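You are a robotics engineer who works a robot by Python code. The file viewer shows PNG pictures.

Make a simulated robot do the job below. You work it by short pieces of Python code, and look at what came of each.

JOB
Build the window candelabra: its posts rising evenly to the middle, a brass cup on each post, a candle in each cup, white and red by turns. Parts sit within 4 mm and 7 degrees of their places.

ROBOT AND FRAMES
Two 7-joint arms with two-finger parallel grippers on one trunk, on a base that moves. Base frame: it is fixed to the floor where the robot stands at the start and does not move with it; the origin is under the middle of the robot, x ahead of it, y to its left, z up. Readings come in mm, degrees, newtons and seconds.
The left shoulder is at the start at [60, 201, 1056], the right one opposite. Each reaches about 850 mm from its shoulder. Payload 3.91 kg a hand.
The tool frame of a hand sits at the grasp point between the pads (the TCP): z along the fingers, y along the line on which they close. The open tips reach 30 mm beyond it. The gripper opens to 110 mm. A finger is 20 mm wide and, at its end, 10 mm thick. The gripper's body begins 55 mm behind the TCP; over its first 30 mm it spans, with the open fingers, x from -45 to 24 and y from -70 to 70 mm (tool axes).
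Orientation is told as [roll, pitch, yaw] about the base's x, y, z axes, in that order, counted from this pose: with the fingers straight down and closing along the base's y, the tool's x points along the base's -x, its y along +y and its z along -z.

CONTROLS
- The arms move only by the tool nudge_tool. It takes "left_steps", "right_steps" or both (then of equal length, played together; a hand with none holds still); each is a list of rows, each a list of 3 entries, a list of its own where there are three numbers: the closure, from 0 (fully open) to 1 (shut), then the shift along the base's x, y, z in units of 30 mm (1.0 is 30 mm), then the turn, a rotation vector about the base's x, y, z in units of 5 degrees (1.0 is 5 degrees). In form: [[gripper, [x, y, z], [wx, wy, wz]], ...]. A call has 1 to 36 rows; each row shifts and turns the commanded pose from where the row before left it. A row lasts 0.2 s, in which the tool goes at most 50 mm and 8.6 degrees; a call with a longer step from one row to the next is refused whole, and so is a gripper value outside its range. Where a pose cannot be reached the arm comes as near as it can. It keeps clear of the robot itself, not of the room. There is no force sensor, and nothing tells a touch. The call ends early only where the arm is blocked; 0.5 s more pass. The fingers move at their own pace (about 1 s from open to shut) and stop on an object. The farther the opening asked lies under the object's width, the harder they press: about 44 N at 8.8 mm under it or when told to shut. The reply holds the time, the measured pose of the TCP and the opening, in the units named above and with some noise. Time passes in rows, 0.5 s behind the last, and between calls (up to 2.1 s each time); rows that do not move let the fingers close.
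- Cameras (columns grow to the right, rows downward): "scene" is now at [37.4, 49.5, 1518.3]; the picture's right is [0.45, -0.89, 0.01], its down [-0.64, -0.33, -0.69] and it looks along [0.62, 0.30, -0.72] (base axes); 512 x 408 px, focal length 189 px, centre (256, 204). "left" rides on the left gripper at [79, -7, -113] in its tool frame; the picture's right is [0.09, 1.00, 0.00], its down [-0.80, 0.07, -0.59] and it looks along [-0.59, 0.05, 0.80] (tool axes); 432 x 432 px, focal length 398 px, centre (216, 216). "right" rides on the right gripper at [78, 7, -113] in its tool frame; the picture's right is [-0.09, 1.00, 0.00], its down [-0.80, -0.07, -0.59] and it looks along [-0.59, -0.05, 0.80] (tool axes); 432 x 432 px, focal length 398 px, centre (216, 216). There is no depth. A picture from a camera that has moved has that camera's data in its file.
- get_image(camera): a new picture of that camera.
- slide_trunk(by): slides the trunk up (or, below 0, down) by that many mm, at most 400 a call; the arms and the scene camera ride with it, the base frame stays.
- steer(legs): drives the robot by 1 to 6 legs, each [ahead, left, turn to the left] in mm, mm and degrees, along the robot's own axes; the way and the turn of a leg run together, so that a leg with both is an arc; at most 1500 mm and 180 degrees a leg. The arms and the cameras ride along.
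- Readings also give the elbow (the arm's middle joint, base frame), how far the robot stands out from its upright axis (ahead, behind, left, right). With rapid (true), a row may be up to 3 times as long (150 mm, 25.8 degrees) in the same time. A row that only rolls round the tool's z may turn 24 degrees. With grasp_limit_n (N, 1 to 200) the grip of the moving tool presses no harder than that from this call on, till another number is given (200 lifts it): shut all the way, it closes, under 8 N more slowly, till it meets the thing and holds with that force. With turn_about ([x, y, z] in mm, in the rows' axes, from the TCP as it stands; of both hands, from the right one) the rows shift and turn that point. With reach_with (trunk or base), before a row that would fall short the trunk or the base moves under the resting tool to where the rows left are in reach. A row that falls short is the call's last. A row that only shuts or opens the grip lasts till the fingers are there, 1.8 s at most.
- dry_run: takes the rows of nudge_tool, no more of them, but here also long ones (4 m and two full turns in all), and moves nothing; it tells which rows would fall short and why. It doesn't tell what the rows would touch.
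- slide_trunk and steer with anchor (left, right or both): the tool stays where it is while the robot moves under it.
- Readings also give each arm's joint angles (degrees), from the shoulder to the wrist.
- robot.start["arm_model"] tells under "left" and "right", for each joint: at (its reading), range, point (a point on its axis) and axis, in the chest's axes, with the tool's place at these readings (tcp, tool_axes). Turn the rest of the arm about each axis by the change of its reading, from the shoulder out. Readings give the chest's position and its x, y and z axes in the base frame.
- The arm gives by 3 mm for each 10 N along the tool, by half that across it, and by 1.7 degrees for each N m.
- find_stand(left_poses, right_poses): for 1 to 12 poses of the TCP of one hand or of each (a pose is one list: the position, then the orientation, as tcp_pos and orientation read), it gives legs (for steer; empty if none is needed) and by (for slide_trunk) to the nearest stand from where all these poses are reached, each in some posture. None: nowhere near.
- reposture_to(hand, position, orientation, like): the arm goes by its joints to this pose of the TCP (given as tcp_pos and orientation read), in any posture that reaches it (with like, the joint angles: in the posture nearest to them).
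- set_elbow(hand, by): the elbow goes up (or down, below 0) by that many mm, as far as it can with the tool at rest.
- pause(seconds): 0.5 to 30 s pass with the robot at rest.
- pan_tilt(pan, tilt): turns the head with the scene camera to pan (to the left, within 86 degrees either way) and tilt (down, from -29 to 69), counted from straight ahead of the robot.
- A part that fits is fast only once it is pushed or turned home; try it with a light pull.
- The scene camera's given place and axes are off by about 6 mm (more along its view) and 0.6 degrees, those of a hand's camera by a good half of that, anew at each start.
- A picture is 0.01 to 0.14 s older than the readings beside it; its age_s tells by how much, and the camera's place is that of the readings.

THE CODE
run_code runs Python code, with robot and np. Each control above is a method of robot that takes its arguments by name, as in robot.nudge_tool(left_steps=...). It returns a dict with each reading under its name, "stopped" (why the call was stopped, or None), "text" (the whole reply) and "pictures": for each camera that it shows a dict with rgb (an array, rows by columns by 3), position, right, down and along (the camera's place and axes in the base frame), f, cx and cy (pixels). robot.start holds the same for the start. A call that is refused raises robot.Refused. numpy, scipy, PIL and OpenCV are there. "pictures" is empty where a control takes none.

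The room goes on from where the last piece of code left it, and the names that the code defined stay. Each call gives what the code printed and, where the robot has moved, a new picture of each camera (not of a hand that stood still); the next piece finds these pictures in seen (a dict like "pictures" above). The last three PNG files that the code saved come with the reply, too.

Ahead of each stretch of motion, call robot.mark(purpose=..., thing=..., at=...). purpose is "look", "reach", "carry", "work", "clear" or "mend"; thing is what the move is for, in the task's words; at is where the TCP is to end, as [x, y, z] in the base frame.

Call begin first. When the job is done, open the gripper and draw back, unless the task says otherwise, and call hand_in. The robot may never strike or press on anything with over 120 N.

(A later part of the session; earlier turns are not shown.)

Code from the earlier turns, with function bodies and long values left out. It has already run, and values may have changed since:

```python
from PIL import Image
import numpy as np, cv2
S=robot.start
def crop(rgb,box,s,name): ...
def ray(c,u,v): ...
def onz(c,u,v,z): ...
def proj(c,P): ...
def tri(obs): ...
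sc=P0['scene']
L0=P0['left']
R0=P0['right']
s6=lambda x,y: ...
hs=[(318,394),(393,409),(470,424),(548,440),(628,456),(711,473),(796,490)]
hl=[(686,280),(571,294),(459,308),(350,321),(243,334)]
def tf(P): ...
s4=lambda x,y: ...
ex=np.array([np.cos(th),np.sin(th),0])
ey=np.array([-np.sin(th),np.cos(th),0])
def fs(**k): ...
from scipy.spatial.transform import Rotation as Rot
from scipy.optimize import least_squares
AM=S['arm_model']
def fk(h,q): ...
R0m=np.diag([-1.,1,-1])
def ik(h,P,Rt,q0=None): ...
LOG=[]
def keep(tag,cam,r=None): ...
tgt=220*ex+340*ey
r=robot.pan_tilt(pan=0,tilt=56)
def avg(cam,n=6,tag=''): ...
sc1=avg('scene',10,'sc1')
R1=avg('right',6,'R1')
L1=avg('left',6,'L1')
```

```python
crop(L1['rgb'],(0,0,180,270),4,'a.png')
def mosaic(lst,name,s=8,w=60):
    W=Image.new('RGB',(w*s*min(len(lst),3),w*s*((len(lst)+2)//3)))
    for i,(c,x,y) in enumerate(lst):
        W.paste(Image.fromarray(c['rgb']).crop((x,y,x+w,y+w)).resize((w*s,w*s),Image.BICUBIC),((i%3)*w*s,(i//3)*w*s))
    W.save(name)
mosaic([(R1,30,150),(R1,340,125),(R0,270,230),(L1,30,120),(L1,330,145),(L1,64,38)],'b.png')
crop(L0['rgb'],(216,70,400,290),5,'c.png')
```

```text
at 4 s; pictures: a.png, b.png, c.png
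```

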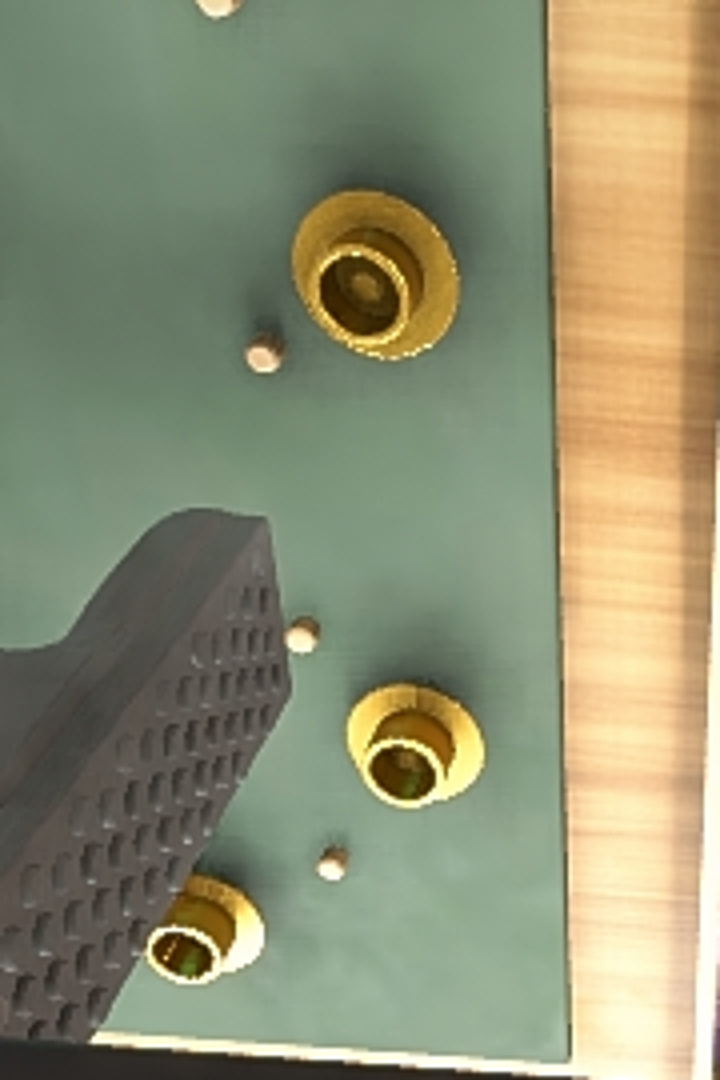

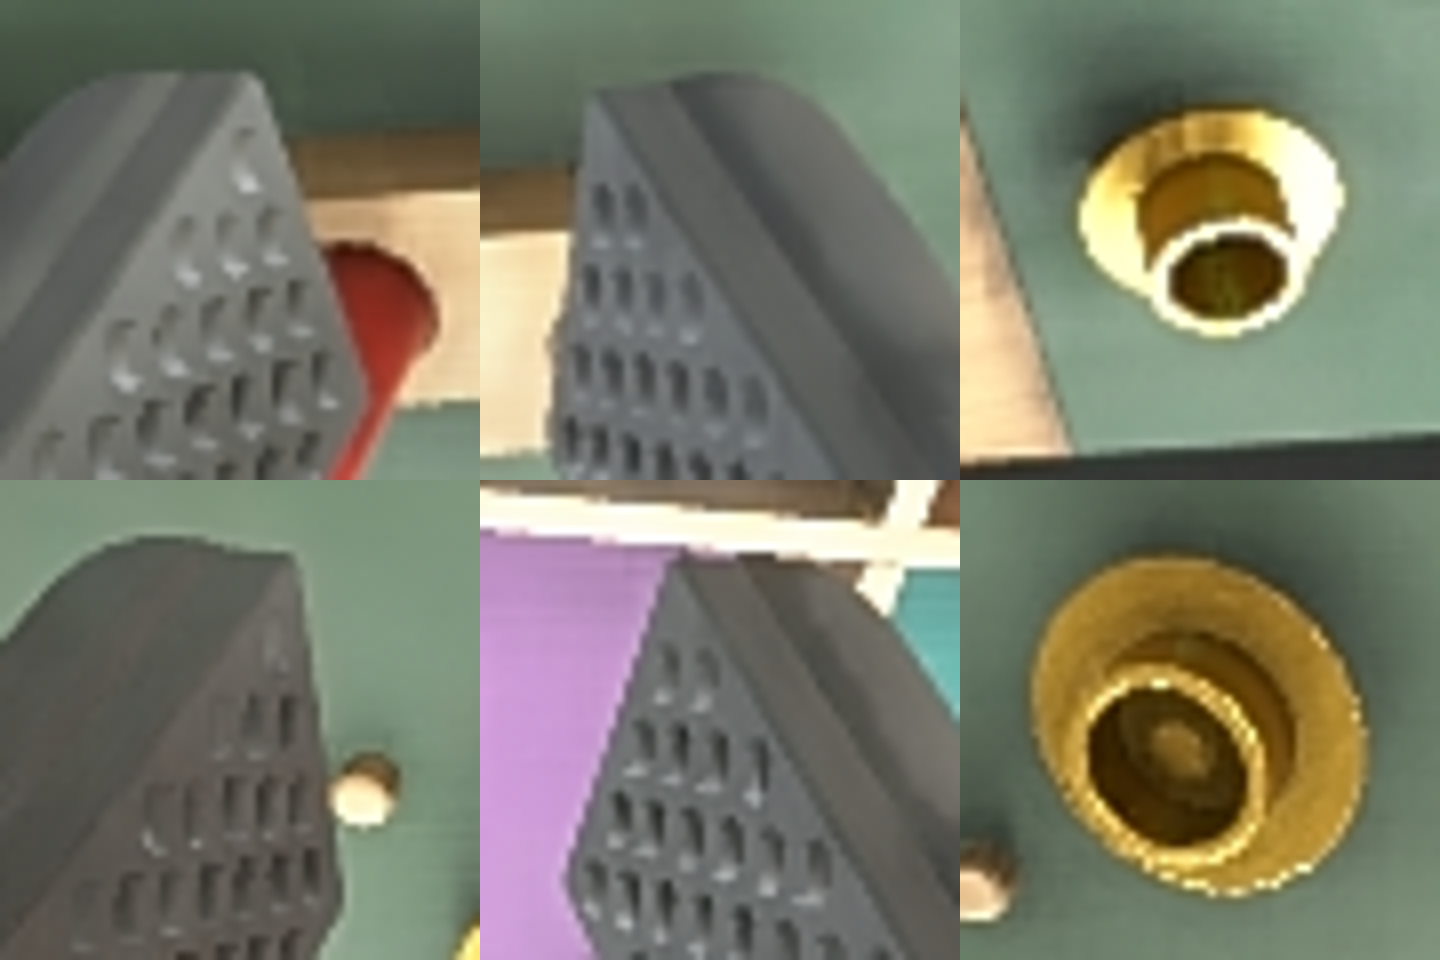

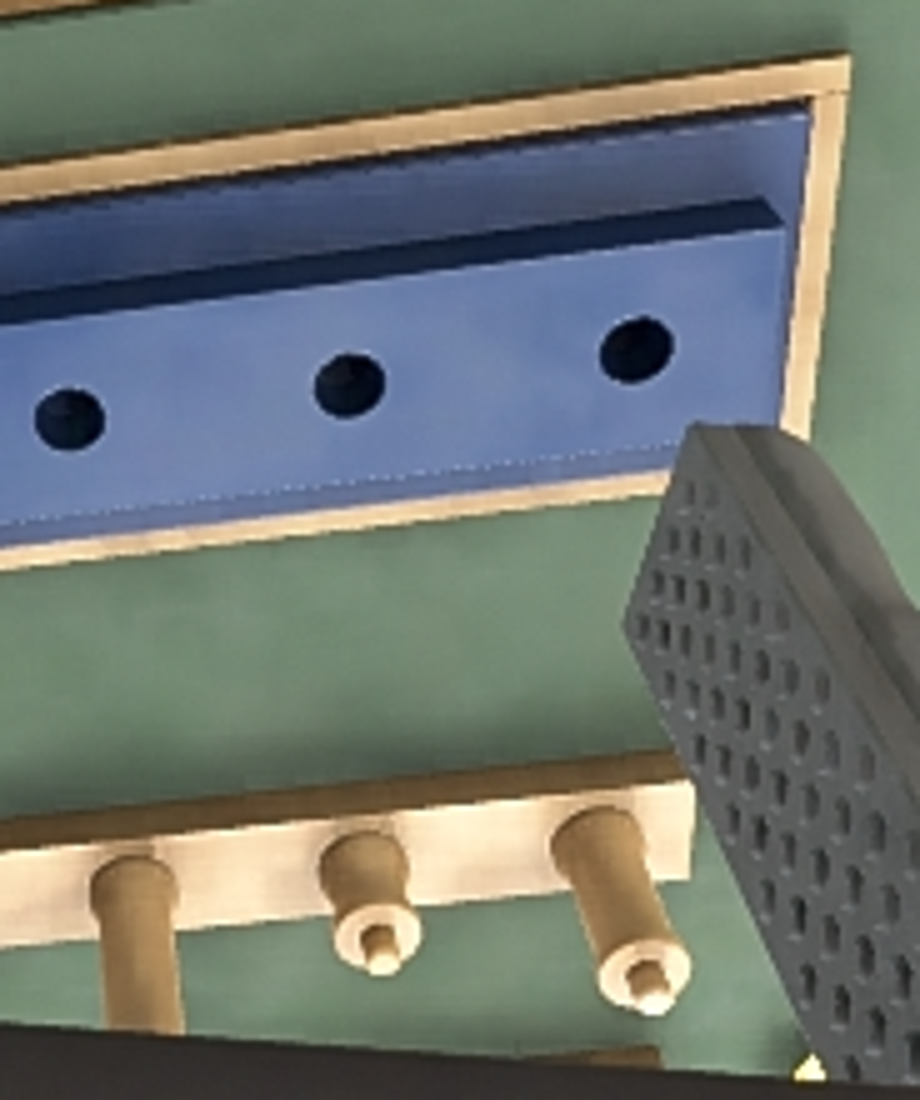

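```python
from scipy.ndimage import map_coordinates, gaussian_filter
from PIL import ImageDraw
TF=np.array([ex,ey,[0,0,1]])   # base->table
def bf(p): return TF.T@np.array(p,float)
for c,n,t in [(sc,'scene','sc0'),(L0,'left','L0'),(R0,'right','R0')]: c['cam']=n;c['tag']=t
def Rc(c):
    M=np.array([c['right'],c['down'],c['along']],float).T;U,_,V=np.linalg.svd(M);return U@V
def toolR(o): return Rot.from_euler('xyz',o,degrees=True).as_matrix()@R0m
MOUNT={}
for h,cs in [('left',[(L0,S),(L1,r)]),('right',[(R0,S),(R1,r)])]:
    Rs=[];ts=[]
    for c,rd in cs:
        Rt=toolR(rd[h+'_orientation']);Rs.append(Rt.T@Rc(c));ts.append(Rt.T@(np.array(c['position'])-rd[h+'_tcp_pos']))
    print(h,np.round(ts,2).tolist(),np.round(Rs,4).tolist())
    MOUNT[h]=(Rot.from_matrix(Rs).mean().as_matrix(),np.mean(ts,0))
CAL={k:np.zeros(6) for k in ['scene','left','right']}
def cc(c,cal=None):
    "corrected camera in TABLE frame"
    d=(cal or CAL)[c['cam']]
    if '_R' not in c: c['_R']=Rc(c)
    R=c['_R'];p=np.array(c['position'])+R@d[:3];R=R@Rot.from_rotvec(np.radians(d[3:])).as_matrix()
    return TF@p,TF@R
def pj(c,P,cal=None):
    p,R=cc(c,cal);q=(np.asarray(P,float)-p)@R
    return np.stack([c['cx']+c['f']*q[...,0]/q[...,2],c['cy']+c['f']*q[...,1]/q[...,2]],-1)
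def bp(c,uv,z):
    p,R=cc(c);uv=np.asarray(uv,float)
    d=np.stack([(uv[...,0]-c['cx'])/c['f'],(uv[...,1]-c['cy'])/c['f'],np.ones(uv.shape[:-1])],-1)@R.T
    return p+d*((z-p[2])/d[...,2])[...,None]
def circ(P,r,a): return np.array(P,float)+r*np.stack([np.cos(a),np.sin(a),0*a],-1)
def fitc(c,P,r,arc=(0,360),srch=2.5,pol=0,fixr=False,it=3):
    "fit horizontal circle at height P[2]; pol +1: inside brighter, -1: inside darker"
    if '_g' not in c: c['_g']=[gaussian_filter(c['rgb'][...,k].astype(float),0.5) for k in range(3)]
    P=np.array(P,float);arcs=arc if isinstance(arc[0],(tuple,list)) else [arc]
    a=np.radians(np.concatenate([np.arange(x,y,5.) for x,y in arcs]))
    for k in range(it):
        uv=pj(c,circ(P,r,a));t=pj(c,circ(P,r,a+.01))-uv;n=np.stack([t[:,1],-t[:,0]],1);n/=np.linalg.norm(n,axis=1)[:,None]
        n*=np.sign(((uv-pj(c,P))*n).sum(1))[:,None]
        sr=srch if k==0 else min(srch,1.5)
        s=np.arange(-sr-.5,sr+.51,.1);X=uv[:,None]+n[:,None]*s[None,:,None]
        I=np.stack([map_coordinates(g,[X[...,1]-.5,X[...,0]-.5],order=3,mode='nearest') for g in c['_g']],-1)
        D=I[:,10:]-I[:,:-10];G=np.linalg.norm(D,axis=-1)
        if pol: G=G*((-D.sum(-1)*pol)>0)
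        j=G.argmax(1);w=G.max(1);ok=(j>0)&(j<G.shape[1]-1)&(w>8)
        E=uv+n*s[5:-5][j][:,None];Q=bp(c,E[ok],P[2]);ww=np.sqrt(np.minimum(w[ok],50)/50)
        sc_=np.linalg.norm(cc(c)[0]-P)/c['f']
        f=lambda x:ww*(np.linalg.norm(Q[:,:2]-x[:2],axis=1)-(r if fixr else x[2]))/sc_
        so=least_squares(f,[P[0],P[1],r],loss='cauchy',f_scale=.3)
        P[:2]=so.x[:2]
        if not fixr:r=so.x[2]
    return dict(P=P,r=r,uv=pj(c,P),rms=float(np.median(abs(so.fun))),n=int(ok.sum()),E=E[ok])
def show(c,box,s,name,circles=(),pts=()):
    im=Image.fromarray(c['rgb']).crop(box);im=im.resize((im.width*s,im.height*s),Image.BICUBIC);d=ImageDraw.Draw(im)
    for P,r in circles:
        uv=(pj(c,circ(P,r,np.linspace(0,2*np.pi,40)))-box[:2])*s
        for x,y in uv: d.ellipse([x-1,y-1,x+1,y+1],fill=(255,0,255))
    for uv in pts:
        x,y=(np.array(uv)-box[:2])*s;d.ellipse([x-1.5,y-1.5,x+1.5,y+1.5],fill=(0,255,255))
    if name: im.save(name)
    return im
OBS=[]  # (cam, name, uv, sigma)
def addc(c,name,uv,z,r,sig=.25,**k):
    f=fitc(c,bp(c,uv,z),r,**k);OBS.append((c,name,f['uv'],sig));print(c['tag'],name,f['P'],round(f['r'],2),round(f['rms'],2),f['n'],(f['uv']-uv));return f
for i,b in enumerate(hl): addc(L0,f'h{i+1}',np.array(b)/2,818,7.5,pol=-1)
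for i,b in enumerate([(357,516),(476,516),(596,516),(715,517),(834,517),(954,517),(1073,517)]): OBS.append((sc1,f'h{i+1}',np.array(b)/7+[160,170],.4))
for i,b in enumerate(hs): OBS.append((sc,f'h{i+1}',np.array(b)/6+[130,150],.4))
for i,b in enumerate([(379,233),(496,256),(601,212),(714,212),(820,258),(933,236),(1064,189)]): OBS.append((sc1,f'p{i+1}',np.array(b)/7+[160,170],.4))
zz=[850,825,875,875,825,850,900]
for i,b,o in [(6,(104,431),0),(5,(491,356),0),(4,(806,421),0),(3,(118,388),216),(2,(466,264),216),(1,(880,271),216)]: addc(R1,f'p{i}',np.array(b)/5+[o,20],zz[i-1],12.5)
for i,b in [(1,(644,973)),(2,(378,933))]: addc(L0,f'p{i}',np.array(b)/5+[216,70],zz[i-1],12.5)
for i,b,o in [(6,(78,457),0),(5,(478,379),0),(4,(799,448),0),(3,(121,413),216),(2,(477,281),216),(1,(898,296),216)]: OBS.append((R1,f's{i}',np.array(b)/5+[o,20],.5))
for i,b in [(1,(654,1001)),(2,(383,962))]: OBS.append((L0,f's{i}',np.array(b)/5+[216,70],.5))
# pegs
for n,b in [('gL2',(263,355)),('gL3',(301,638)),('gL4',(331,866))]: OBS.append((L1,n,np.array(b)/4,.5))
for n,b in [('gL1',(124,563)),('gL2',(159,416)),('gL3',(189,288)),('gL4',(218,175)),('gR1',(1302,567)),('gR2',(1263,420)),('gR3',(1228,292))]: OBS.append((sc1,n,np.array(b)/7+[160,170],.5))
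for n,b in [('gR1',(600,185)),('gR2',(630,328)),('gR3',(653,443))]: OBS.append((R0,n,np.array(b)/2,.6))
for n,b in [('gL3',(280,257)),('gL2',(228,324)),('gL1',(169,401)),('gR1',(961,565)),('gR2',(973,470)),('gR3',(984,386))]:
    print(n,bp(sc,np.array(b)/6+[130,150],792))
for o in OBS:
    if o[1][0]=='g':print(o[0]['tag'],o[1],bp(o[0],o[2],792))
```

```text
left [[79.4, -5.1, -112.85], [78.18, -7.37, -112.36]] [[[0.0865, -0.8012, -0.5921], [0.9963, 0.0707, 0.0498], [0.002, -0.5942, 0.8043]], [[0.0881, -0.8016, -0.5913], [0.9961, 0.0716, 0.0515], [0.0011, -0.5936, 0.8048]]]
right [[79.4, 6.5, -113.05], [80.08, 6.42, -114.31]] [[[-0.0874, -0.8013, -0.5918], [0.9962, -0.0704, -0.0519], [-0.0001, -0.5941, 0.8044]], [[-0.0875, -0.8005, -0.5928], [0.9962, -0.0704, -0.0519], [-0.0001, -0.5951, 0.8036]]]
L0 h1 [537.2 511.7 818. ] 7.93 0.09 72 [0.3 0.2]
L0 h2 [537.  448.4 818. ] 7.88 0.1 72 [0.4 0.3]
L0 h3 [536.7 385.3 818. ] 7.89 0.09 72 [0.4 0.1]
L0 h4 [536.4 322.2 818. ] 7.9 0.1 72 [0.2 0.3]
L0 h5 [536.1 259.3 818. ] 7.9 0.1 72 [0.4 0.2]
R1 p6 [703.4 188.7 850. ] 11.67 0.14 71 [-0.4  1. ]
R1 p5 [703.7 253.  825. ] 11.71 0.1 69 [-0.1  0.6]
R1 p4 [702.7 318.4 875. ] 11.65 0.09 72 [0.  0.5]
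R1 p3 [702.6 382.9 875. ] 11.67 0.1 72 [0.2 0.5]
R1 p2 [703.4 448.3 825. ] 11.68 0.1 70 [0.2 0.5]
R1 p1 [702.8 513.1 850. ] 11.78 0.08 69 [0.1 0.8]
L0 p1 [697.6 513.4 850. ] 11.69 0.1 65 [0.1 0.2]
L0 p2 [698.8 449.3 825. ] 11.7 0.1 69 [0.  0.8]
gL3 [702.5 650.9 792. ]
gL2 [612.8 650.3 792. ]
gL1 [521.8 649.1 792. ]
gR1 [523.5  -7.9 792. ]
gR2 [612.8  -7.4 792. ]
gR3 [703.2  -7.1 792. ]
L1 gL2 [609.2 653.2 792. ]
L1 gL3 [696. 653. 792.]
L1 gL4 [782.8 652.7 792. ]
sc1 gL1 [525.6 649.1 792. ]
sc1 gL2 [615.8 649.6 792. ]
sc1 gL3 [705.1 650.4 792. ]
sc1 gL4 [794.  649.5 792. ]
sc1 gR1 [526.2  -5.1 792. ]
sc1 gR2 [616.2  -5.6 792. ]
sc1 gR3 [705.2  -5.4 792. ]
R0 gR1 [521.3 -14.4 792. ]
R0 gR2 [608.6 -13.8 792. ]
R0 gR3 [695.5 -13.9 792. ]
at 4 s; pictures: none, as the robot has not moved
```

```python
np.set_printoptions(precision=2,suppress=True,linewidth=160)
for k in ['left','right','scene']:
    print(k,np.array(seen[k]['position']),np.round(seen[k]['along'],4).tolist())
    for i in range(3):
        g=robot.get_image(camera=k);p=g['pictures'][k];print('   ',np.array(p['position']),np.round(p['along'],4).tolist(),p['age_s'])
print(g)
print(S['left_tcp_pos'],S['left_orientation'],r['left_tcp_pos'],r['left_orientation'])
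```

```text
left [ 256.2  884.  1220.3] [0.5673, 0.1834, -0.8028]
    [ 256.2  884.  1220.3] [0.5673, 0.1834, -0.8028] 0.023
    [ 256.2  884.  1220.3] [0.5673, 0.1834, -0.8028] 0.023
    [ 256.2  884.  1220.3] [0.5673, 0.1834, -0.8028] 0.023
right [ 486.8  496.3 1191.9] [0.5895, 0.0824, -0.8035]
    [ 486.8  496.3 1191.9] [0.5895, 0.0824, -0.8035] 0.019
    [ 486.8  496.3 1191.9] [0.5895, 0.0824, -0.8035] 0.019
    [ 486.8  496.3 1191.9] [0.5895, 0.0824, -0.8035] 0.019
scene [ 182.9  395.6 1501.8] [0.5435, 0.1269, -0.8297]
    [ 182.9  395.6 1501.8] [0.5435, 0.1269, -0.8297] 0.042
    [ 182.9  395.6 1501.8] [0.5435, 0.1269, -0.8297] 0.042
    [ 182.9  395.6 1501.8] [0.5435, 0.1269, -0.8297] 0.042
{'stopped': None, 'text': 'taken', 'taken': '', 'pictures': {'scene': {'position': array([ 182.9,  395.6, 1501.8]), 'right': array([ 0.23, -0.97,  0.  ]), 'down': array([-0.81, -0.19, -0.56]), 'along': array([ 0.54,  0.13, -0.83]), 'f': 188.6, 'cx': 256.0, 'cy': 204.0, 'age_s': 0.042, 'rgb': array([[[ 95,  92,  80],
        [ 96,  91,  80],
        [ 98,  92,  82],
        ...,
        [252, 255, 255],
        [252, 255, 255],
        [252, 255, 255]],

       [[ 98,  94,  82],
        [ 98,  94,  82],
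        [ 99,  95,  84],
        ...,
        [146, 150, 152],
        [148, 153, 155],
        [152, 158, 159]],

       [[ 98,  95,  82],
        [ 99,  96,  84],
        [100,  97,  86],
        ...,
        [145, 149, 151],
        [148, 152, 154],
        [153, 158, 160]],

       ...,

       [[195, 184, 160],
        [197, 186, 162],
        [198, 186, 163],
        ...,
        [116,  60,  60],
        [116,  60,  60],
        [134,  80,  79]],

       [[198, 187, 163],
        [197, 186, 162],
        [198, 186, 163],
        ...,
        [123,  76,  73],
        [114,  64,  63],
        [112,  58,  58]],

       [[197, 187, 163],
        [194, 184, 160],
        [199, 188, 164],
        ...,
        [153, 117, 110],
        [127,  84,  81],
        [111,  60,  60]]], shape=(408, 512, 3), dtype=uint8)}}}
[305.7, 467.5, 1109.4] [0.1, -0.1, 0.0] [331.1, 908.8, 1108.2] [-0.1, -0.2, 13.1]
at 4 s; pictures: none, as the robot has not moved
```

```python
FING=[('right',(61.3,159.1),(1,-1),110),('right',(76,199.8),(-1,-1),110),('right',(354,136.5),(1,1),110),('right',(348.5,180),(-1,1),110),
('left',(66.9,129.4),(1,-1),110),('left',(73.1,171.9),(-1,-1),110),('left',(354.4,154),(1,1),110),('left',(340.6,195.6),(-1,1),110)]
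MOUNT['left']=(MOUNT['left'][0],np.array([78.7,-6.7,-113.]));MOUNT['right']=(MOUNT['right'][0],np.array([78.7,6.7,-113.]))
def toolcam(h,cal=None):
    d=(cal or CAL)[h];R,t=MOUNT[h];return t+R@d[:3],R@Rot.from_rotvec(np.radians(d[3:])).as_matrix()
def pjt(h,P,cal=None):
    p,R=toolcam(h,cal);q=(np.asarray(P,float)-p)@R;return 216+397.8*q[...,:2]/q[...,2:3]
PT={};TIP=np.array([25.,10.])
def ba(verbose=True,pn=.7,an=.06):
    global TIP
    names=sorted({o[1] for o in OBS});cams=list({id(o[0]):o[0] for o in OBS}.values());ci={id(c):i for i,c in enumerate(cams)}
    for n in names:
        if n not in PT:
            o=[o for o in OBS if o[1]==n][0];PT[n]=bp(o[0],o[2],820)
    ni={n:i for i,n in enumerate(names)};nc=len(cams)
    x0=np.r_[CAL['scene'],CAL['left'],CAL['right'],TIP,np.zeros(6*nc),np.concatenate([PT[n] for n in names])]
    byc=[[o for o in OBS if o[0] is c] for c in cams]
    idx=[np.array([ni[o[1]] for o in b]) for b in byc];UV=[np.array([o[2] for o in b]) for b in byc];SG=[np.array([o[3] for o in b])[:,None] for b in byc]
    def un(x): return dict(scene=x[:6],left=x[6:12],right=x[12:18]),x[18:20],x[20:20+6*nc].reshape(-1,6),x[20+6*nc:].reshape(-1,3)
    def f(x):
        cal,tip,dc,X=un(x);e=[]
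        for i,c in enumerate(cams):
            e.append(((pj(c,X[idx[i]],{c['cam']:cal[c['cam']]+dc[i]})-UV[i])/SG[i]).ravel())
        for h,uv,(sx,sy),w in FING: e.append((pjt(h,[sx*tip[1],sy*w/2,tip[0]],cal)-uv)/.8)
        e+= [cal['scene']/[4,4,7,.5,.5,.5],cal['left']/[2.5,2.5,3.5,.3,.3,.3],cal['right']/[2.5,2.5,3.5,.3,.3,.3],(tip-[27,10])/[4,1],(dc/[pn,pn,pn,an,an,an]).ravel()]
        g=lambda n:X[ni[n]]
        H=np.array([g(f'h{i}') for i in range(1,8)]);e.append((np.diff(H,2,axis=0)/.05).ravel());e.append(np.diff(H[:,2])/.03)
        Pp=np.array([g(f'p{i}') for i in range(1,8)]);e.append((np.diff(Pp[:,:2],2,axis=0)/.8).ravel());z=Pp[:,2]
        e.append(np.array([z[0]-z[5],z[1]-z[4],z[2]-z[3],z[1]+z[2]-2*z[0],z[0]+z[6]-2*z[2]])/.1)
        ss=[i for i in range(1,8) if f's{i}' in ni];D=np.array([g(f's{i}')-g(f'p{i}') for i in ss]);e+=[(D[:,:2]/.15).ravel(),np.diff(D[:,2])/.1]
        G=np.array([g(n)[2] for n in names if n[0]=='g']);e.append(np.diff(G)/.1)
        for pre in EQZ:
            G=np.array([g(n)[2] for n in names if n.startswith(pre)])
            if len(G)>1:e.append(np.diff(G)/.1)
        e.append((X[:,2]-830)/300)
        return np.concatenate(e)
    so=least_squares(f,x0,loss='soft_l1',f_scale=2,x_scale='jac');cal,TIP,dc,X=un(so.x)
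    for k in cal:CAL[k]=cal[k].copy()
    for n in names:PT[n]=X[ni[n]].copy()
    for i,c in enumerate(cams):c['dc']=dc[i]
    C=np.linalg.inv(so.jac.T@so.jac);sd=np.sqrt(np.diag(C));sdX=un(sd)[3]
    print('cost',round(2*so.cost,1),'dof',len(so.fun)-len(x0),'tip',TIP)
    for j,k in enumerate(CAL):print(k,CAL[k],sd[6*j:6*j+6])
    if verbose:
        for n in names:print(n,PT[n],sdX[ni[n]])
        for i,c in enumerate(cams):print(c['tag'],dc[i],'res',np.abs(pj(c,X[idx[i]],{c['cam']:cal[c['cam']]+dc[i]})-UV[i]).max().round(2))
EQZ=[]
ba()
```

```text
cost 19.4 dof 131 tip [24.24  9.42]
scene [-1.62  0.9   8.76 -0.26  0.2  -0.1 ] [2.96 3.32 2.92 0.25 0.2  0.14]
left [ 1.98  2.82 -0.01  0.04  0.03 -0.38] [0.56 1.26 1.64 0.19 0.17 0.12]
right [ 3.35 -0.57  2.85 -0.15  0.06 -0.07] [0.66 1.27 1.65 0.23 0.21 0.12]
gL1 [528.07 649.67 778.18] [2.69 2.44 3.  ]
gL2 [617.92 649.31 778.18] [1.66 1.33 3.  ]
gL3 [707.94 649.72 778.18] [2.07 1.44 3.  ]
gL4 [797.81 649.8  778.18] [2.58 1.58 3.  ]
gR1 [529.34 -10.24 778.18] [1.62 1.39 3.  ]
gR2 [619.33  -9.52 778.18] [2.06 1.52 3.  ]
gR3 [709.1   -9.4  778.18] [2.6  1.68 3.  ]
h1 [547.33 517.67 801.85] [1.55 1.29 3.51]
h2 [547.54 451.78 801.85] [1.51 1.04 3.51]
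h3 [547.75 385.88 801.85] [1.49 0.92 3.51]
h4 [547.96 319.98 801.85] [1.49 0.97 3.51]
h5 [548.16 254.08 801.85] [1.51 1.17 3.51]
h6 [548.37 188.17 801.85] [1.55 1.46 3.51]
h7 [548.58 122.27 801.85] [1.61 1.8  3.51]
p1 [706.79 518.1  842.85] [1.68 1.35 3.13]
p2 [706.96 452.22 818.94] [1.66 1.09 3.25]
p3 [707.16 386.26 866.76] [1.62 0.86 3.06]
p4 [707.4  320.49 866.76] [1.62 0.96 3.06]
p5 [707.69 254.91 818.94] [1.67 1.33 3.25]
p6 [707.85 189.21 842.85] [1.69 1.72 3.13]
p7 [708.02 123.54 890.68] [1.92 2.17 3.06]
s1 [706.83 518.04 852.87] [1.68 1.36 3.1 ]
s2 [706.92 452.22 828.96] [1.67 1.09 3.22]
s3 [707.16 386.24 876.8 ] [1.62 0.86 3.03]
s4 [707.42 320.48 876.81] [1.62 0.97 3.03]
s5 [707.71 254.91 828.98] [1.68 1.33 3.22]
s6 [707.83 189.19 852.9 ] [1.69 1.72 3.1 ]
L0 [-0.17 -0.11 -0.19  0.01 -0.01 -0.  ] res 0.1
sc1 [-0.12 -0.05  0.02  0.   -0.01 -0.  ] res 0.23
sc0 [ 0.07  0.07  0.05 -0.01  0.01  0.  ] res 0.23
R1 [-0.15  0.04  0.06 -0.   -0.01 -0.  ] res 0.52
L1 [ 0.11 -0.02  0.05  0.    0.01  0.  ] res 0.05
R0 [ 0.17  0.1  -0.03 -0.01  0.01  0.  ] res 0.09
at 4 s; pictures: none, as the robot has not moved
```

```python
for i in [1,2,3,4,5,6]:
    P=PT[f'p{i}'];f=fitc(R1,P,12);out=[]
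    for z in [782,786,790]:
        g=fitc(R1,[P[0],P[1],z],13.5,arc=(95,265));out.append((g['P']-[P[0],P[1],0],round(g['r'],2)))
    print(i,round(f['r'],2),out)
print(fitc(L0,PT['h2'],8)['r'])
ctips={}
for i,b,o,b2 in [(5,(585,1015),0,(815,57)),(4,(904,992),0,(711,56)),(3,(149,970),216,(608,56)),(2,(482,947),216,(504,56))]:
    print(i,[bp(R1,np.array(b)/5+[o,20],z) for z in (840,850,860)],bp(sc1,np.array(b2)/7+[160,170],850))
for i,b,o in [(5,(655,820),0),(4,(928,798),0),(3,(132,775),216),(2,(420,755),216)]:
    f=fitc(R1,bp(R1,np.array(b)/5+[o,20],786),10.5,arc=(90,270));print(i,f['P'],f['r'])
cir=[(PT[f'p{i}'],12) for i in range(1,7)]+[([*PT[f'p{i}'][:2],786],13.5) for i in range(1,7)]+[(PT[f's{i}'],4.5) for i in range(1,7)]
show(R1,(0,20,432,130),3,'a.png',cir)

HOME=Rot.from_euler('z',13,degrees=True).as_matrix()@R0m
ST={'last':r};GR={'left':0.,'right':0.}
def pose(h):
    rd=ST['last'];return TF@np.array(rd[h+'_tcp_pos']),toolR(rd[h+'_orientation'])
def gw(w): return float(np.clip(1-w/110,0,1))
def path(pts,vmax=40,acc=14,rad=25):
    "rounded polyline sampled per row (mm per row), eased at both ends"
    pts=[np.array(p,float) for p in pts];D=[pts[0]]
    for i in range(1,len(pts)-1):
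        a,b,c=pts[i-1:i+2];rr=rad[i-1] if isinstance(rad,(list,tuple)) else rad
        l1,l2=np.linalg.norm(b-a),np.linalg.norm(c-b)
        s=b+(a-b)/l1*min(rr,l1*(.95 if i==1 else .5));e=b+(c-b)/l2*min(rr,l2*(.95 if i==len(pts)-2 else .5))
        for t in np.linspace(0,1,12):D.append((1-t)**2*s+2*t*(1-t)*b+t*t*e)
    D.append(pts[-1]);D=np.array(D);L=np.r_[0,np.cumsum(np.linalg.norm(np.diff(D,axis=0),axis=1))];T=L[-1]
    for n in range(1,60):
        k=np.arange(n)+.5;v=np.minimum(np.minimum(k*acc,(n-k)*acc),vmax)
        if v.sum()>=T:break
    s=np.cumsum(v)/v.sum()*T
    return np.stack([np.interp(s,L,D[:,j]) for j in range(3)],1)
def mkrows(p0,P,g0,g1=None,dR=None,gspan=(0,.7)):
    n=len(P);d=np.diff(np.vstack([p0,P]),axis=0);rows=[]
    for i in range(n):
        t=np.clip(((i+1)/n-gspan[0])/(gspan[1]-gspan[0]),0,1);g=g0 if g1 is None else g0+(g1-g0)*t
        rows.append([float(g),(bf(d[i])/30).tolist(),([0,0,0] if dR is None else (np.degrees(dR)/5/n).tolist())])
    return rows
def plan(h,way,w=None,level=True,p0=None,gspan=(0,.7),Rt=None,**k):
    p,R=pose(h)
    if p0 is not None:p=np.array(p0,float)
    P=path([p]+list(way),**k);dR=Rot.from_matrix((HOME if Rt is None else Rt)@R.T).as_rotvec() if level else None
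    return mkrows(p,P,GR[h],None if w is None else gw(w),dR,gspan)
def run(h,rows,**k):
    rd=robot.nudge_tool(**{h+'_steps':rows},**k);ST['last']=rd;GR[h]=rows[-1][0]
    p,R=pose(h);print(f"t{rd['t']} {h} n{len(rows)}",p,np.array(rd[h+'_orientation']),'w',rd[h+'_gripper_width'],'STOP '+str(rd['stopped']) if rd['stopped'] else '');return rd
def mark(pu,th,P): robot.mark(purpose=pu,thing=th,at=bf(P).round(1).tolist())
def snap(h,tag,n=4):
    c=avg(h,n,tag)
    if h!='scene':
        p,R=pose(h);c['tcp']=p;c['tR']=R;c['w']=ST['last'][h+'_gripper_width']
        print('  cam-in-tool dev',R.T@(np.array(c['position'])-bf(p))-MOUNT[h][1],np.degrees(Rot.from_matrix(MOUNT[h][0].T@R.T@Rc(c)).as_rotvec()))
    return c
rows=plan('right',[[708,123.5,1000],[708,123.5,945]],w=48,rad=50)
print(len(rows),robot.dry_run(right_steps=rows)['text'])
```

```text
1 11.96 [(array([  5.36,   2.13, 782.  ]), np.float64(16.87)), (array([  1.23,   2.2 , 786.  ]), np.float64(13.8)), (array([  0.03,   0.77, 790.  ]), np.float64(13.66))]
2 11.82 [(array([  1.81,   2.05, 782.  ]), np.float64(13.26)), (array([  0.62,   1.3 , 786.  ]), np.float64(13.13)), (array([ -0.54,   0.52, 790.  ]), np.float64(13.03))]
3 11.89 [(array([  1.83,   0.77, 782.  ]), np.float64(13.27)), (array([  0.62,   0.67, 786.  ]), np.float64(13.12)), (array([ -0.54,   0.58, 790.  ]), np.float64(13.01))]
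4 11.88 [(array([  1.92,  -0.59, 782.  ]), np.float64(13.35)), (array([  0.71,  -0.03, 786.  ]), np.float64(13.21)), (array([ -0.47,   0.53, 790.  ]), np.float64(13.09))]
5 11.84 [(array([  2.43,  -2.23, 782.  ]), np.float64(13.94)), (array([  1.03,  -0.92, 786.  ]), np.float64(13.63)), (array([ -0.  ,   0.21, 790.  ]), np.float64(13.65))]
6 11.85 [(array([  4.44,  -3.56, 782.  ]), np.float64(15.73)), (array([  1.73,  -1.96, 786.  ]), np.float64(14.28)), (array([  0.57,  -0.1 , 790.  ]), np.float64(14.18))]
8.217819209565954
5 [array([847.16, 244.62, 840.  ]), array([839.72, 248.41, 850.  ]), array([832.29, 252.21, 860.  ])] [841.35 252.49 850.  ]
4 [array([846.7 , 316.06, 840.  ]), array([839.28, 317.81, 850.  ]), array([831.86, 319.57, 860.  ])] [841.68 319.63 850.  ]
3 [array([846.63, 387.53, 840.  ]), array([839.21, 387.24, 850.  ]), array([831.79, 386.94, 860.  ])] [841.16 386.1  850.  ]
2 [array([846.43, 459.5 , 840.  ]), array([839.02, 457.15, 850.  ]), array([831.61, 454.8 , 860.  ])] [840.63 453.14 850.  ]
5 [830.62 253.53 786.  ] 10.798949200389623
4 [830.78 320.19 786.  ] 11.212617366038861
3 [830.89 387.47 786.  ] 11.31973542459891
2 [830.48 454.47 786.  ] 11.241432919373711
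11 every row is in reach
at 4 s; pictures: scene, a.png
```

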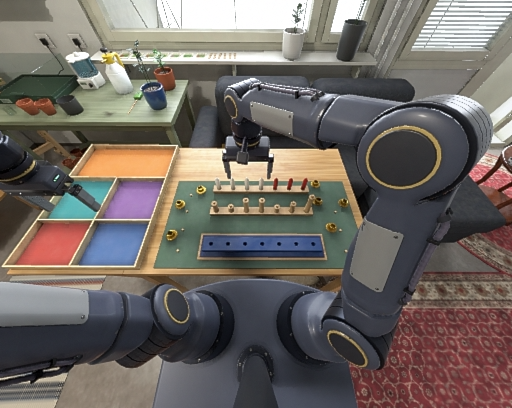

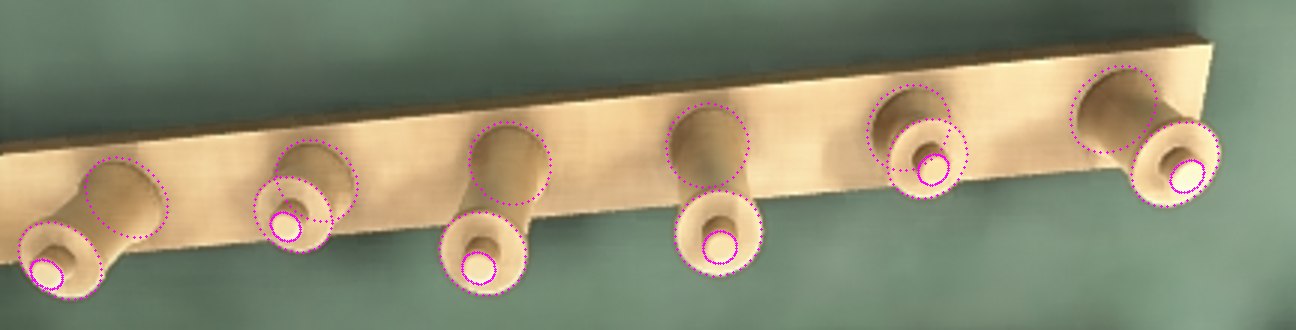

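```python
mark('reach','tallest post',[708,123.5,893])
run('right',rows)
R2=snap('right','R2');sc2=snap('scene','sc2')
show(R2,(0,0,432,300),3,'a.png',[(PT[f'p{i}'],12) for i in range(5,8)]+[([*PT[f'p{i}'][:2],788],13.2) for i in range(5,8)])
```

```text
t7.5 right n11 [707.15 122.36 946.3 ] [ 0.  -0.1 13.1] w 47.9 
  cam-in-tool dev [ 0.49  0.27 -0.74] [-0.03  0.    0.01]
at 8 s; pictures: scene, right, a.png
```

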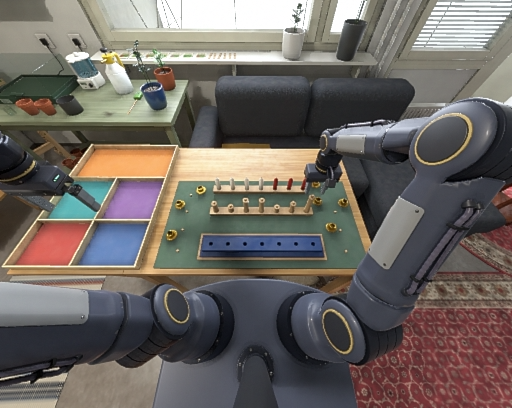

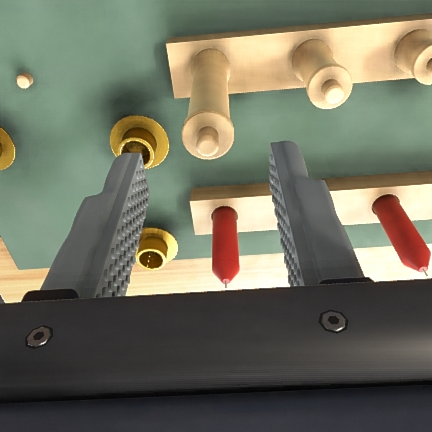

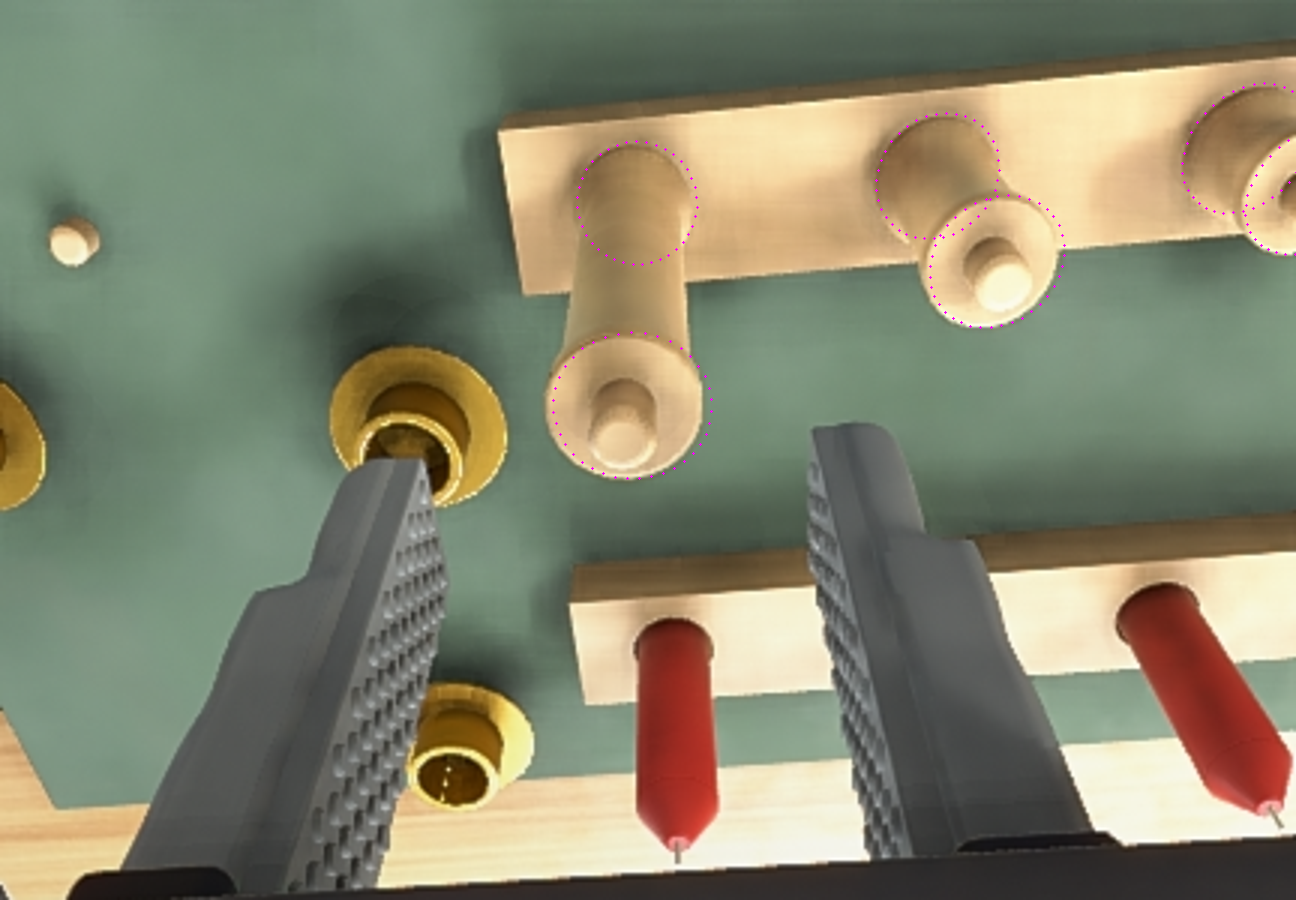

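```python
addc(R2,'p7',np.array([624,406])/3,890.7,12);addc(R2,'p6',np.array([988,262])/3,843,12)
OBS.append((R2,'s7',np.array([623,441])/3,.6));OBS.append((R2,'s6',np.array([1002,285])/3,.6));OBS.append((R2,'gR3',np.array([71,246])/3,.5))
FING+=[('right',(421/3,459/3),(1,-1),47.9),('right',(812/3,427/3),(1,1),47.9)]
ba()
a=show(R2,(170,35,250,170),8,None,[]);b=show(R2,(285,25,365,160),8,None,[])
W=Image.new('RGB',(1280,1080));W.paste(a,(0,0));W.paste(b,(640,0));W.save('a.png')
```

```text
R2 p7 [708.24 122.21 890.7 ] 11.69 0.19 70 [0.04 1.65]
R2 p6 [708.04 188.05 843.  ] 11.73 0.1 70 [0.83 1.26]
cost 26.3 dof 146 tip [24.12  9.44]
scene [-1.23  1.04  8.45 -0.26  0.2  -0.1 ] [2.9  3.3  2.56 0.25 0.19 0.14]
left [ 2.05  2.97 -0.08  0.07  0.   -0.39] [0.52 1.25 1.64 0.16 0.16 0.12]
right [ 3.52 -0.59  3.   -0.18  0.01 -0.08] [0.53 1.25 1.64 0.19 0.17 0.1 ]
gL1 [528.05 649.55 777.91] [2.48 2.39 2.59]
gL2 [617.93 649.07 777.91] [1.42 1.28 2.59]
gL3 [708.02 649.5  777.9 ] [1.73 1.39 2.58]
gL4 [797.93 649.6  777.9 ] [2.14 1.52 2.58]
gR1 [529.49 -10.54 777.9 ] [1.13 1.18 2.58]
gR2 [619.51  -9.84 777.9 ] [1.39 1.27 2.58]
gR3 [709.32  -9.57 777.9 ] [1.16 1.26 2.58]
h1 [547.32 517.57 801.44] [1.49 1.24 3.34]
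h2 [547.54 451.61 801.44] [1.44 0.98 3.34]
h3 [547.76 385.65 801.44] [1.41 0.83 3.34]
h4 [547.99 319.69 801.44] [1.4  0.84 3.34]
h5 [548.21 253.73 801.44] [1.42 1.   3.34]
h6 [548.43 187.76 801.44] [1.45 1.26 3.34]
h7 [548.65 121.79 801.44] [1.5  1.57 3.34]
p1 [707.54 518.22 841.75] [1.11 1.19 2.38]
p2 [707.71 452.15 817.81] [1.06 0.99 2.46]
p3 [707.92 386.04 865.68] [0.99 0.75 2.37]
p4 [708.16 320.06 865.68] [0.95 0.65 2.37]
p5 [708.44 254.22 817.81] [0.96 0.69 2.46]
p6 [708.62 188.24 841.75] [0.92 0.7  2.38]
p7 [708.86 122.13 889.62] [1.   0.71 2.43]
s1 [707.58 518.16 851.71] [1.12 1.2  2.38]
s2 [707.67 452.15 827.77] [1.07 1.   2.45]
s3 [707.92 386.03 875.65] [0.99 0.76 2.37]
s4 [708.18 320.05 875.66] [0.96 0.66 2.37]
s5 [708.46 254.22 827.79] [0.97 0.7  2.45]
s6 [708.6  188.18 851.72] [0.92 0.71 2.38]
s7 [708.86 122.13 899.59] [1.   0.72 2.42]
L0 [-0.23 -0.14 -0.16  0.01 -0.02 -0.01] res 0.09
sc1 [-0.12 -0.07  0.03  0.01 -0.01 -0.  ] res 0.2
sc0 [ 0.08  0.11  0.04 -0.01  0.01 -0.  ] res 0.22
R1 [-0.17  0.14  0.1  -0.01 -0.01 -0.  ] res 0.47
L1 [ 0.14 -0.02  0.06  0.    0.01  0.  ] res 0.06
R0 [ 0.2   0.03 -0.05 -0.    0.01  0.  ] res 0.13
R2 [ 0.02 -0.   -0.06 -0.   -0.   -0.  ] res 0.33
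at 8 s; pictures: a.png
```

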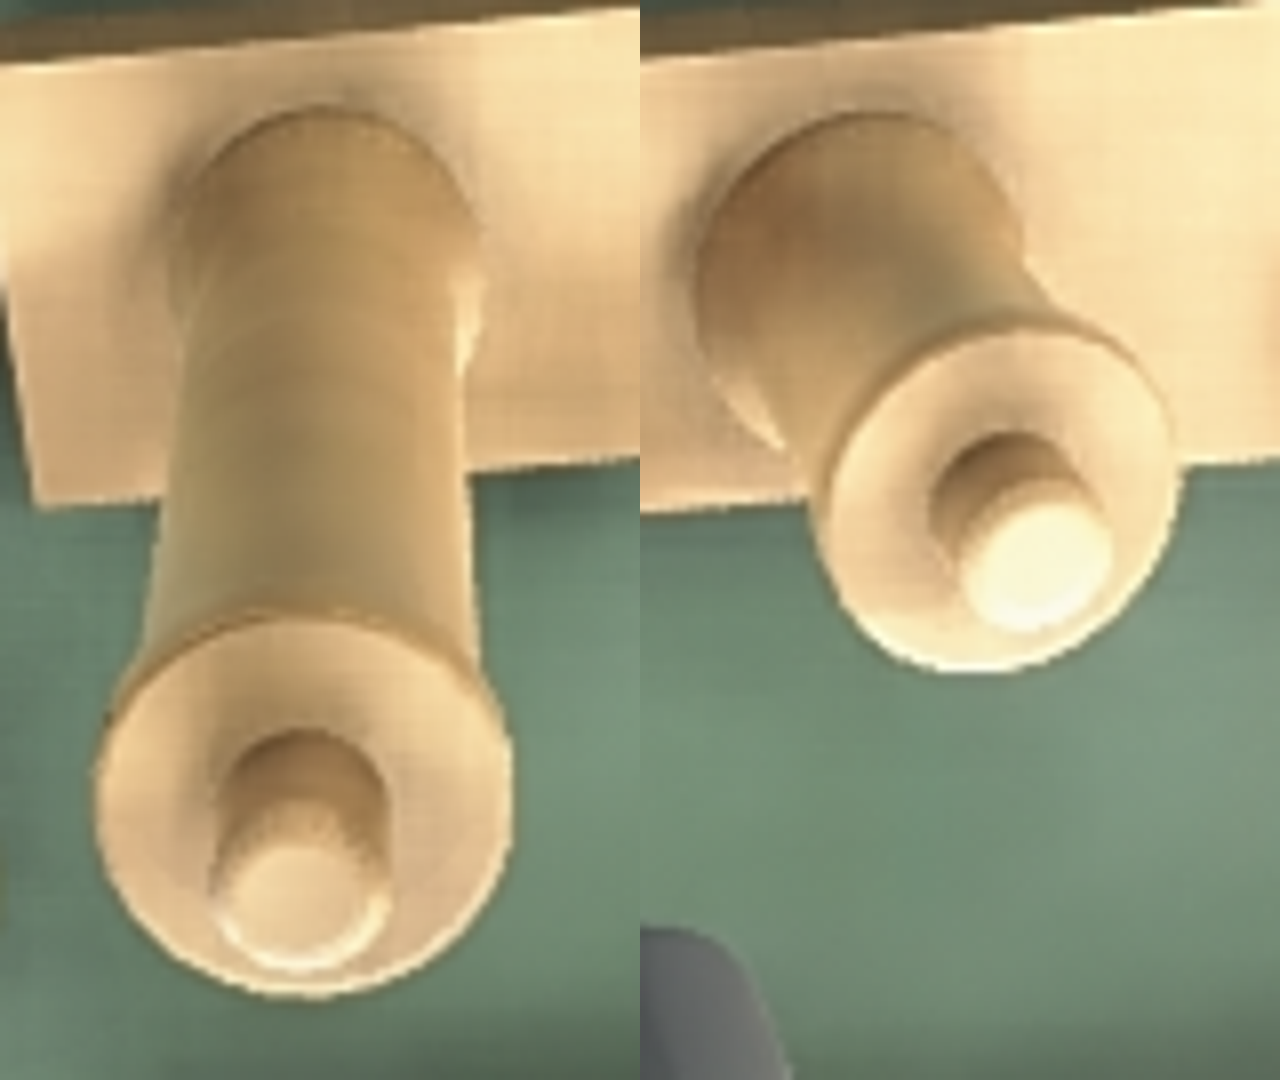

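```python
Z=[0,0,0]
def grip(h,P,w,**k):
    rows=plan(h,[P],w=w,vmax=25,acc=10)+[[1.0,Z,Z]]
    return run(h,rows,**k)
grip('right',[708.9,122.1,888],38)
R3=snap('right','R3')
show(R3,(60,30,380,300),4,'a.png',[(PT[f'p{i}'],12) for i in range(6,8)]+[([*PT[f'p{i}'][:2],788],13.2) for i in range(6,8)])
```

```text
t9.7 right n6 [706.95 122.41 888.2 ] [-0.2 -0.1 13.2] w 21.9 
  cam-in-tool dev [-1.35 -0.52 -1.46] [-0.   -0.01  0.13]
at 10 s; pictures: scene, right, a.png
```

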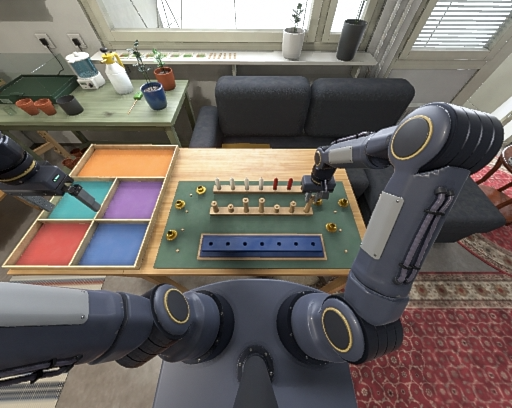

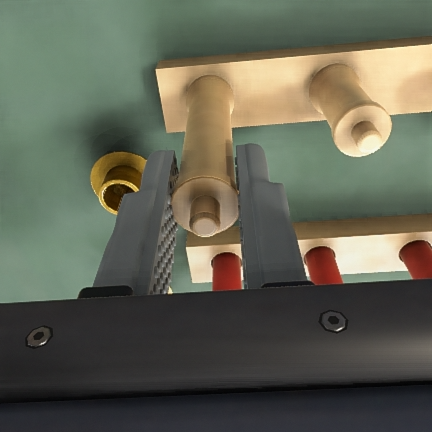

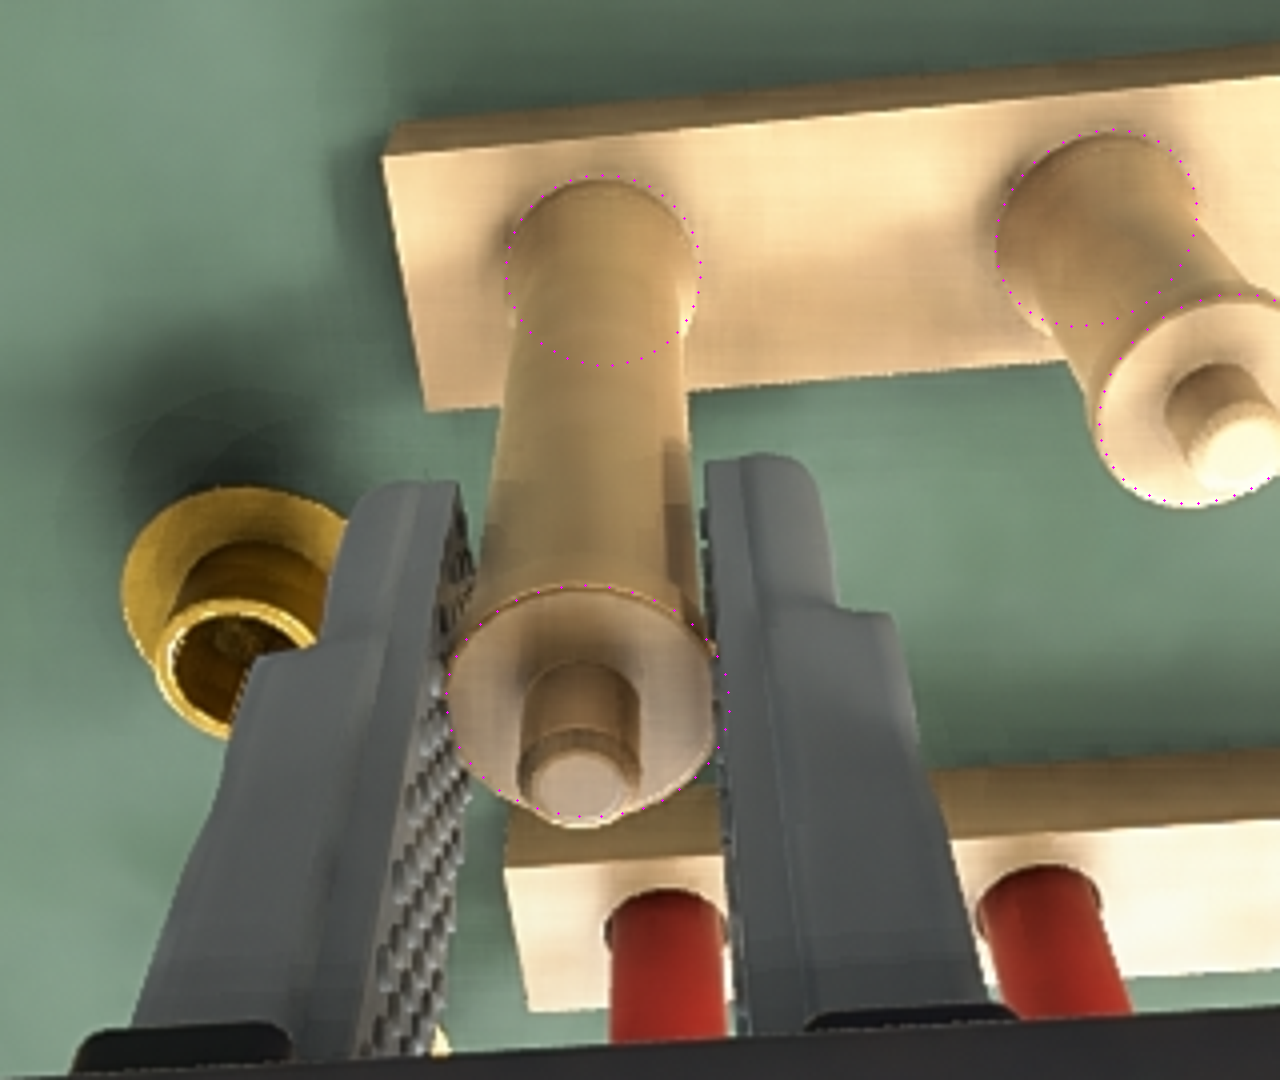

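```python
def pose(h):
    c=robot.get_image(camera=h)['pictures'][h];R=Rc(c)@MOUNT[h][0].T
    return TF@(np.array(c['position'])-R@MOUNT[h][1]),R
def snap(h,tag,n=4):
    c=avg(h,n,tag)
    if h!='scene':
        p,R=pose(h);c['tcp']=p;c['tR']=TF@R;c['w']=ST['last'][h+'_gripper_width']
    return c
def run(h,rows,**k):
    rd=robot.nudge_tool(**{h+'_steps':rows},**k);ST['last']=rd;GR[h]=rows[-1][0]
    p,R=pose(h);print(f"t{rd['t']} {h} n{len(rows)}",p,'tilt',np.degrees(TF@Rot.from_matrix(R@HOME.T).as_rotvec()),'read',TF@np.array(rd[h+'_tcp_pos']),'w',rd[h+'_gripper_width'],'STOP '+str(rd['stopped']) if rd['stopped'] else '');return rd
R3=snap('right','R3');print(R3['tcp'])
addc(R3,'p6',pj(R3,PT['p6']),PT['p6'][2],11.8)
f=fitc(R3,PT['p7'],11.7,arc=((130,230),(-50,-25),(25,50)),fixr=True);print(f['P'],f['rms'])
for z in (786,788,790):
    f=fitc(R3,[*PT['p7'][:2],z],13,arc=(95,265));print(f['P'],f['r'],f['rms'])
mark('carry','tallest post',[548,319.7,903.5])
p=R3['tcp']
run('right',plan('right',[[p[0],p[1],940],[625,165,942],[548,319.7,940]],rad=[25,70],vmax=40,acc=10))
R4=snap('right','R4')
show(R4,(0,0,432,300),3,'a.png',[(PT[f'h{i}'],8.2) for i in range(1,8)])
```

```text
[708.31 121.89 889.66]
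R3 p6 [709.28 188.04 841.75] 11.87 0.14 70 [-0.69  1.47]
[709.26 121.6  889.62] 0.18450265169333976
[709.69 121.69 786.  ] 13.001913715516142 0.09302453973074871
[708.96 121.78 788.  ] 12.87345561442925 0.0870978810806816
[708.22 121.87 790.  ] 12.751925632874846 0.09042499766984881
t13.0 right n12 [548.81 320.6  938.77] tilt [0.26 0.22 0.13] read [548.81 320.25 940.6 ] w 21.9
at 13 s; pictures: scene, right, a.png
```

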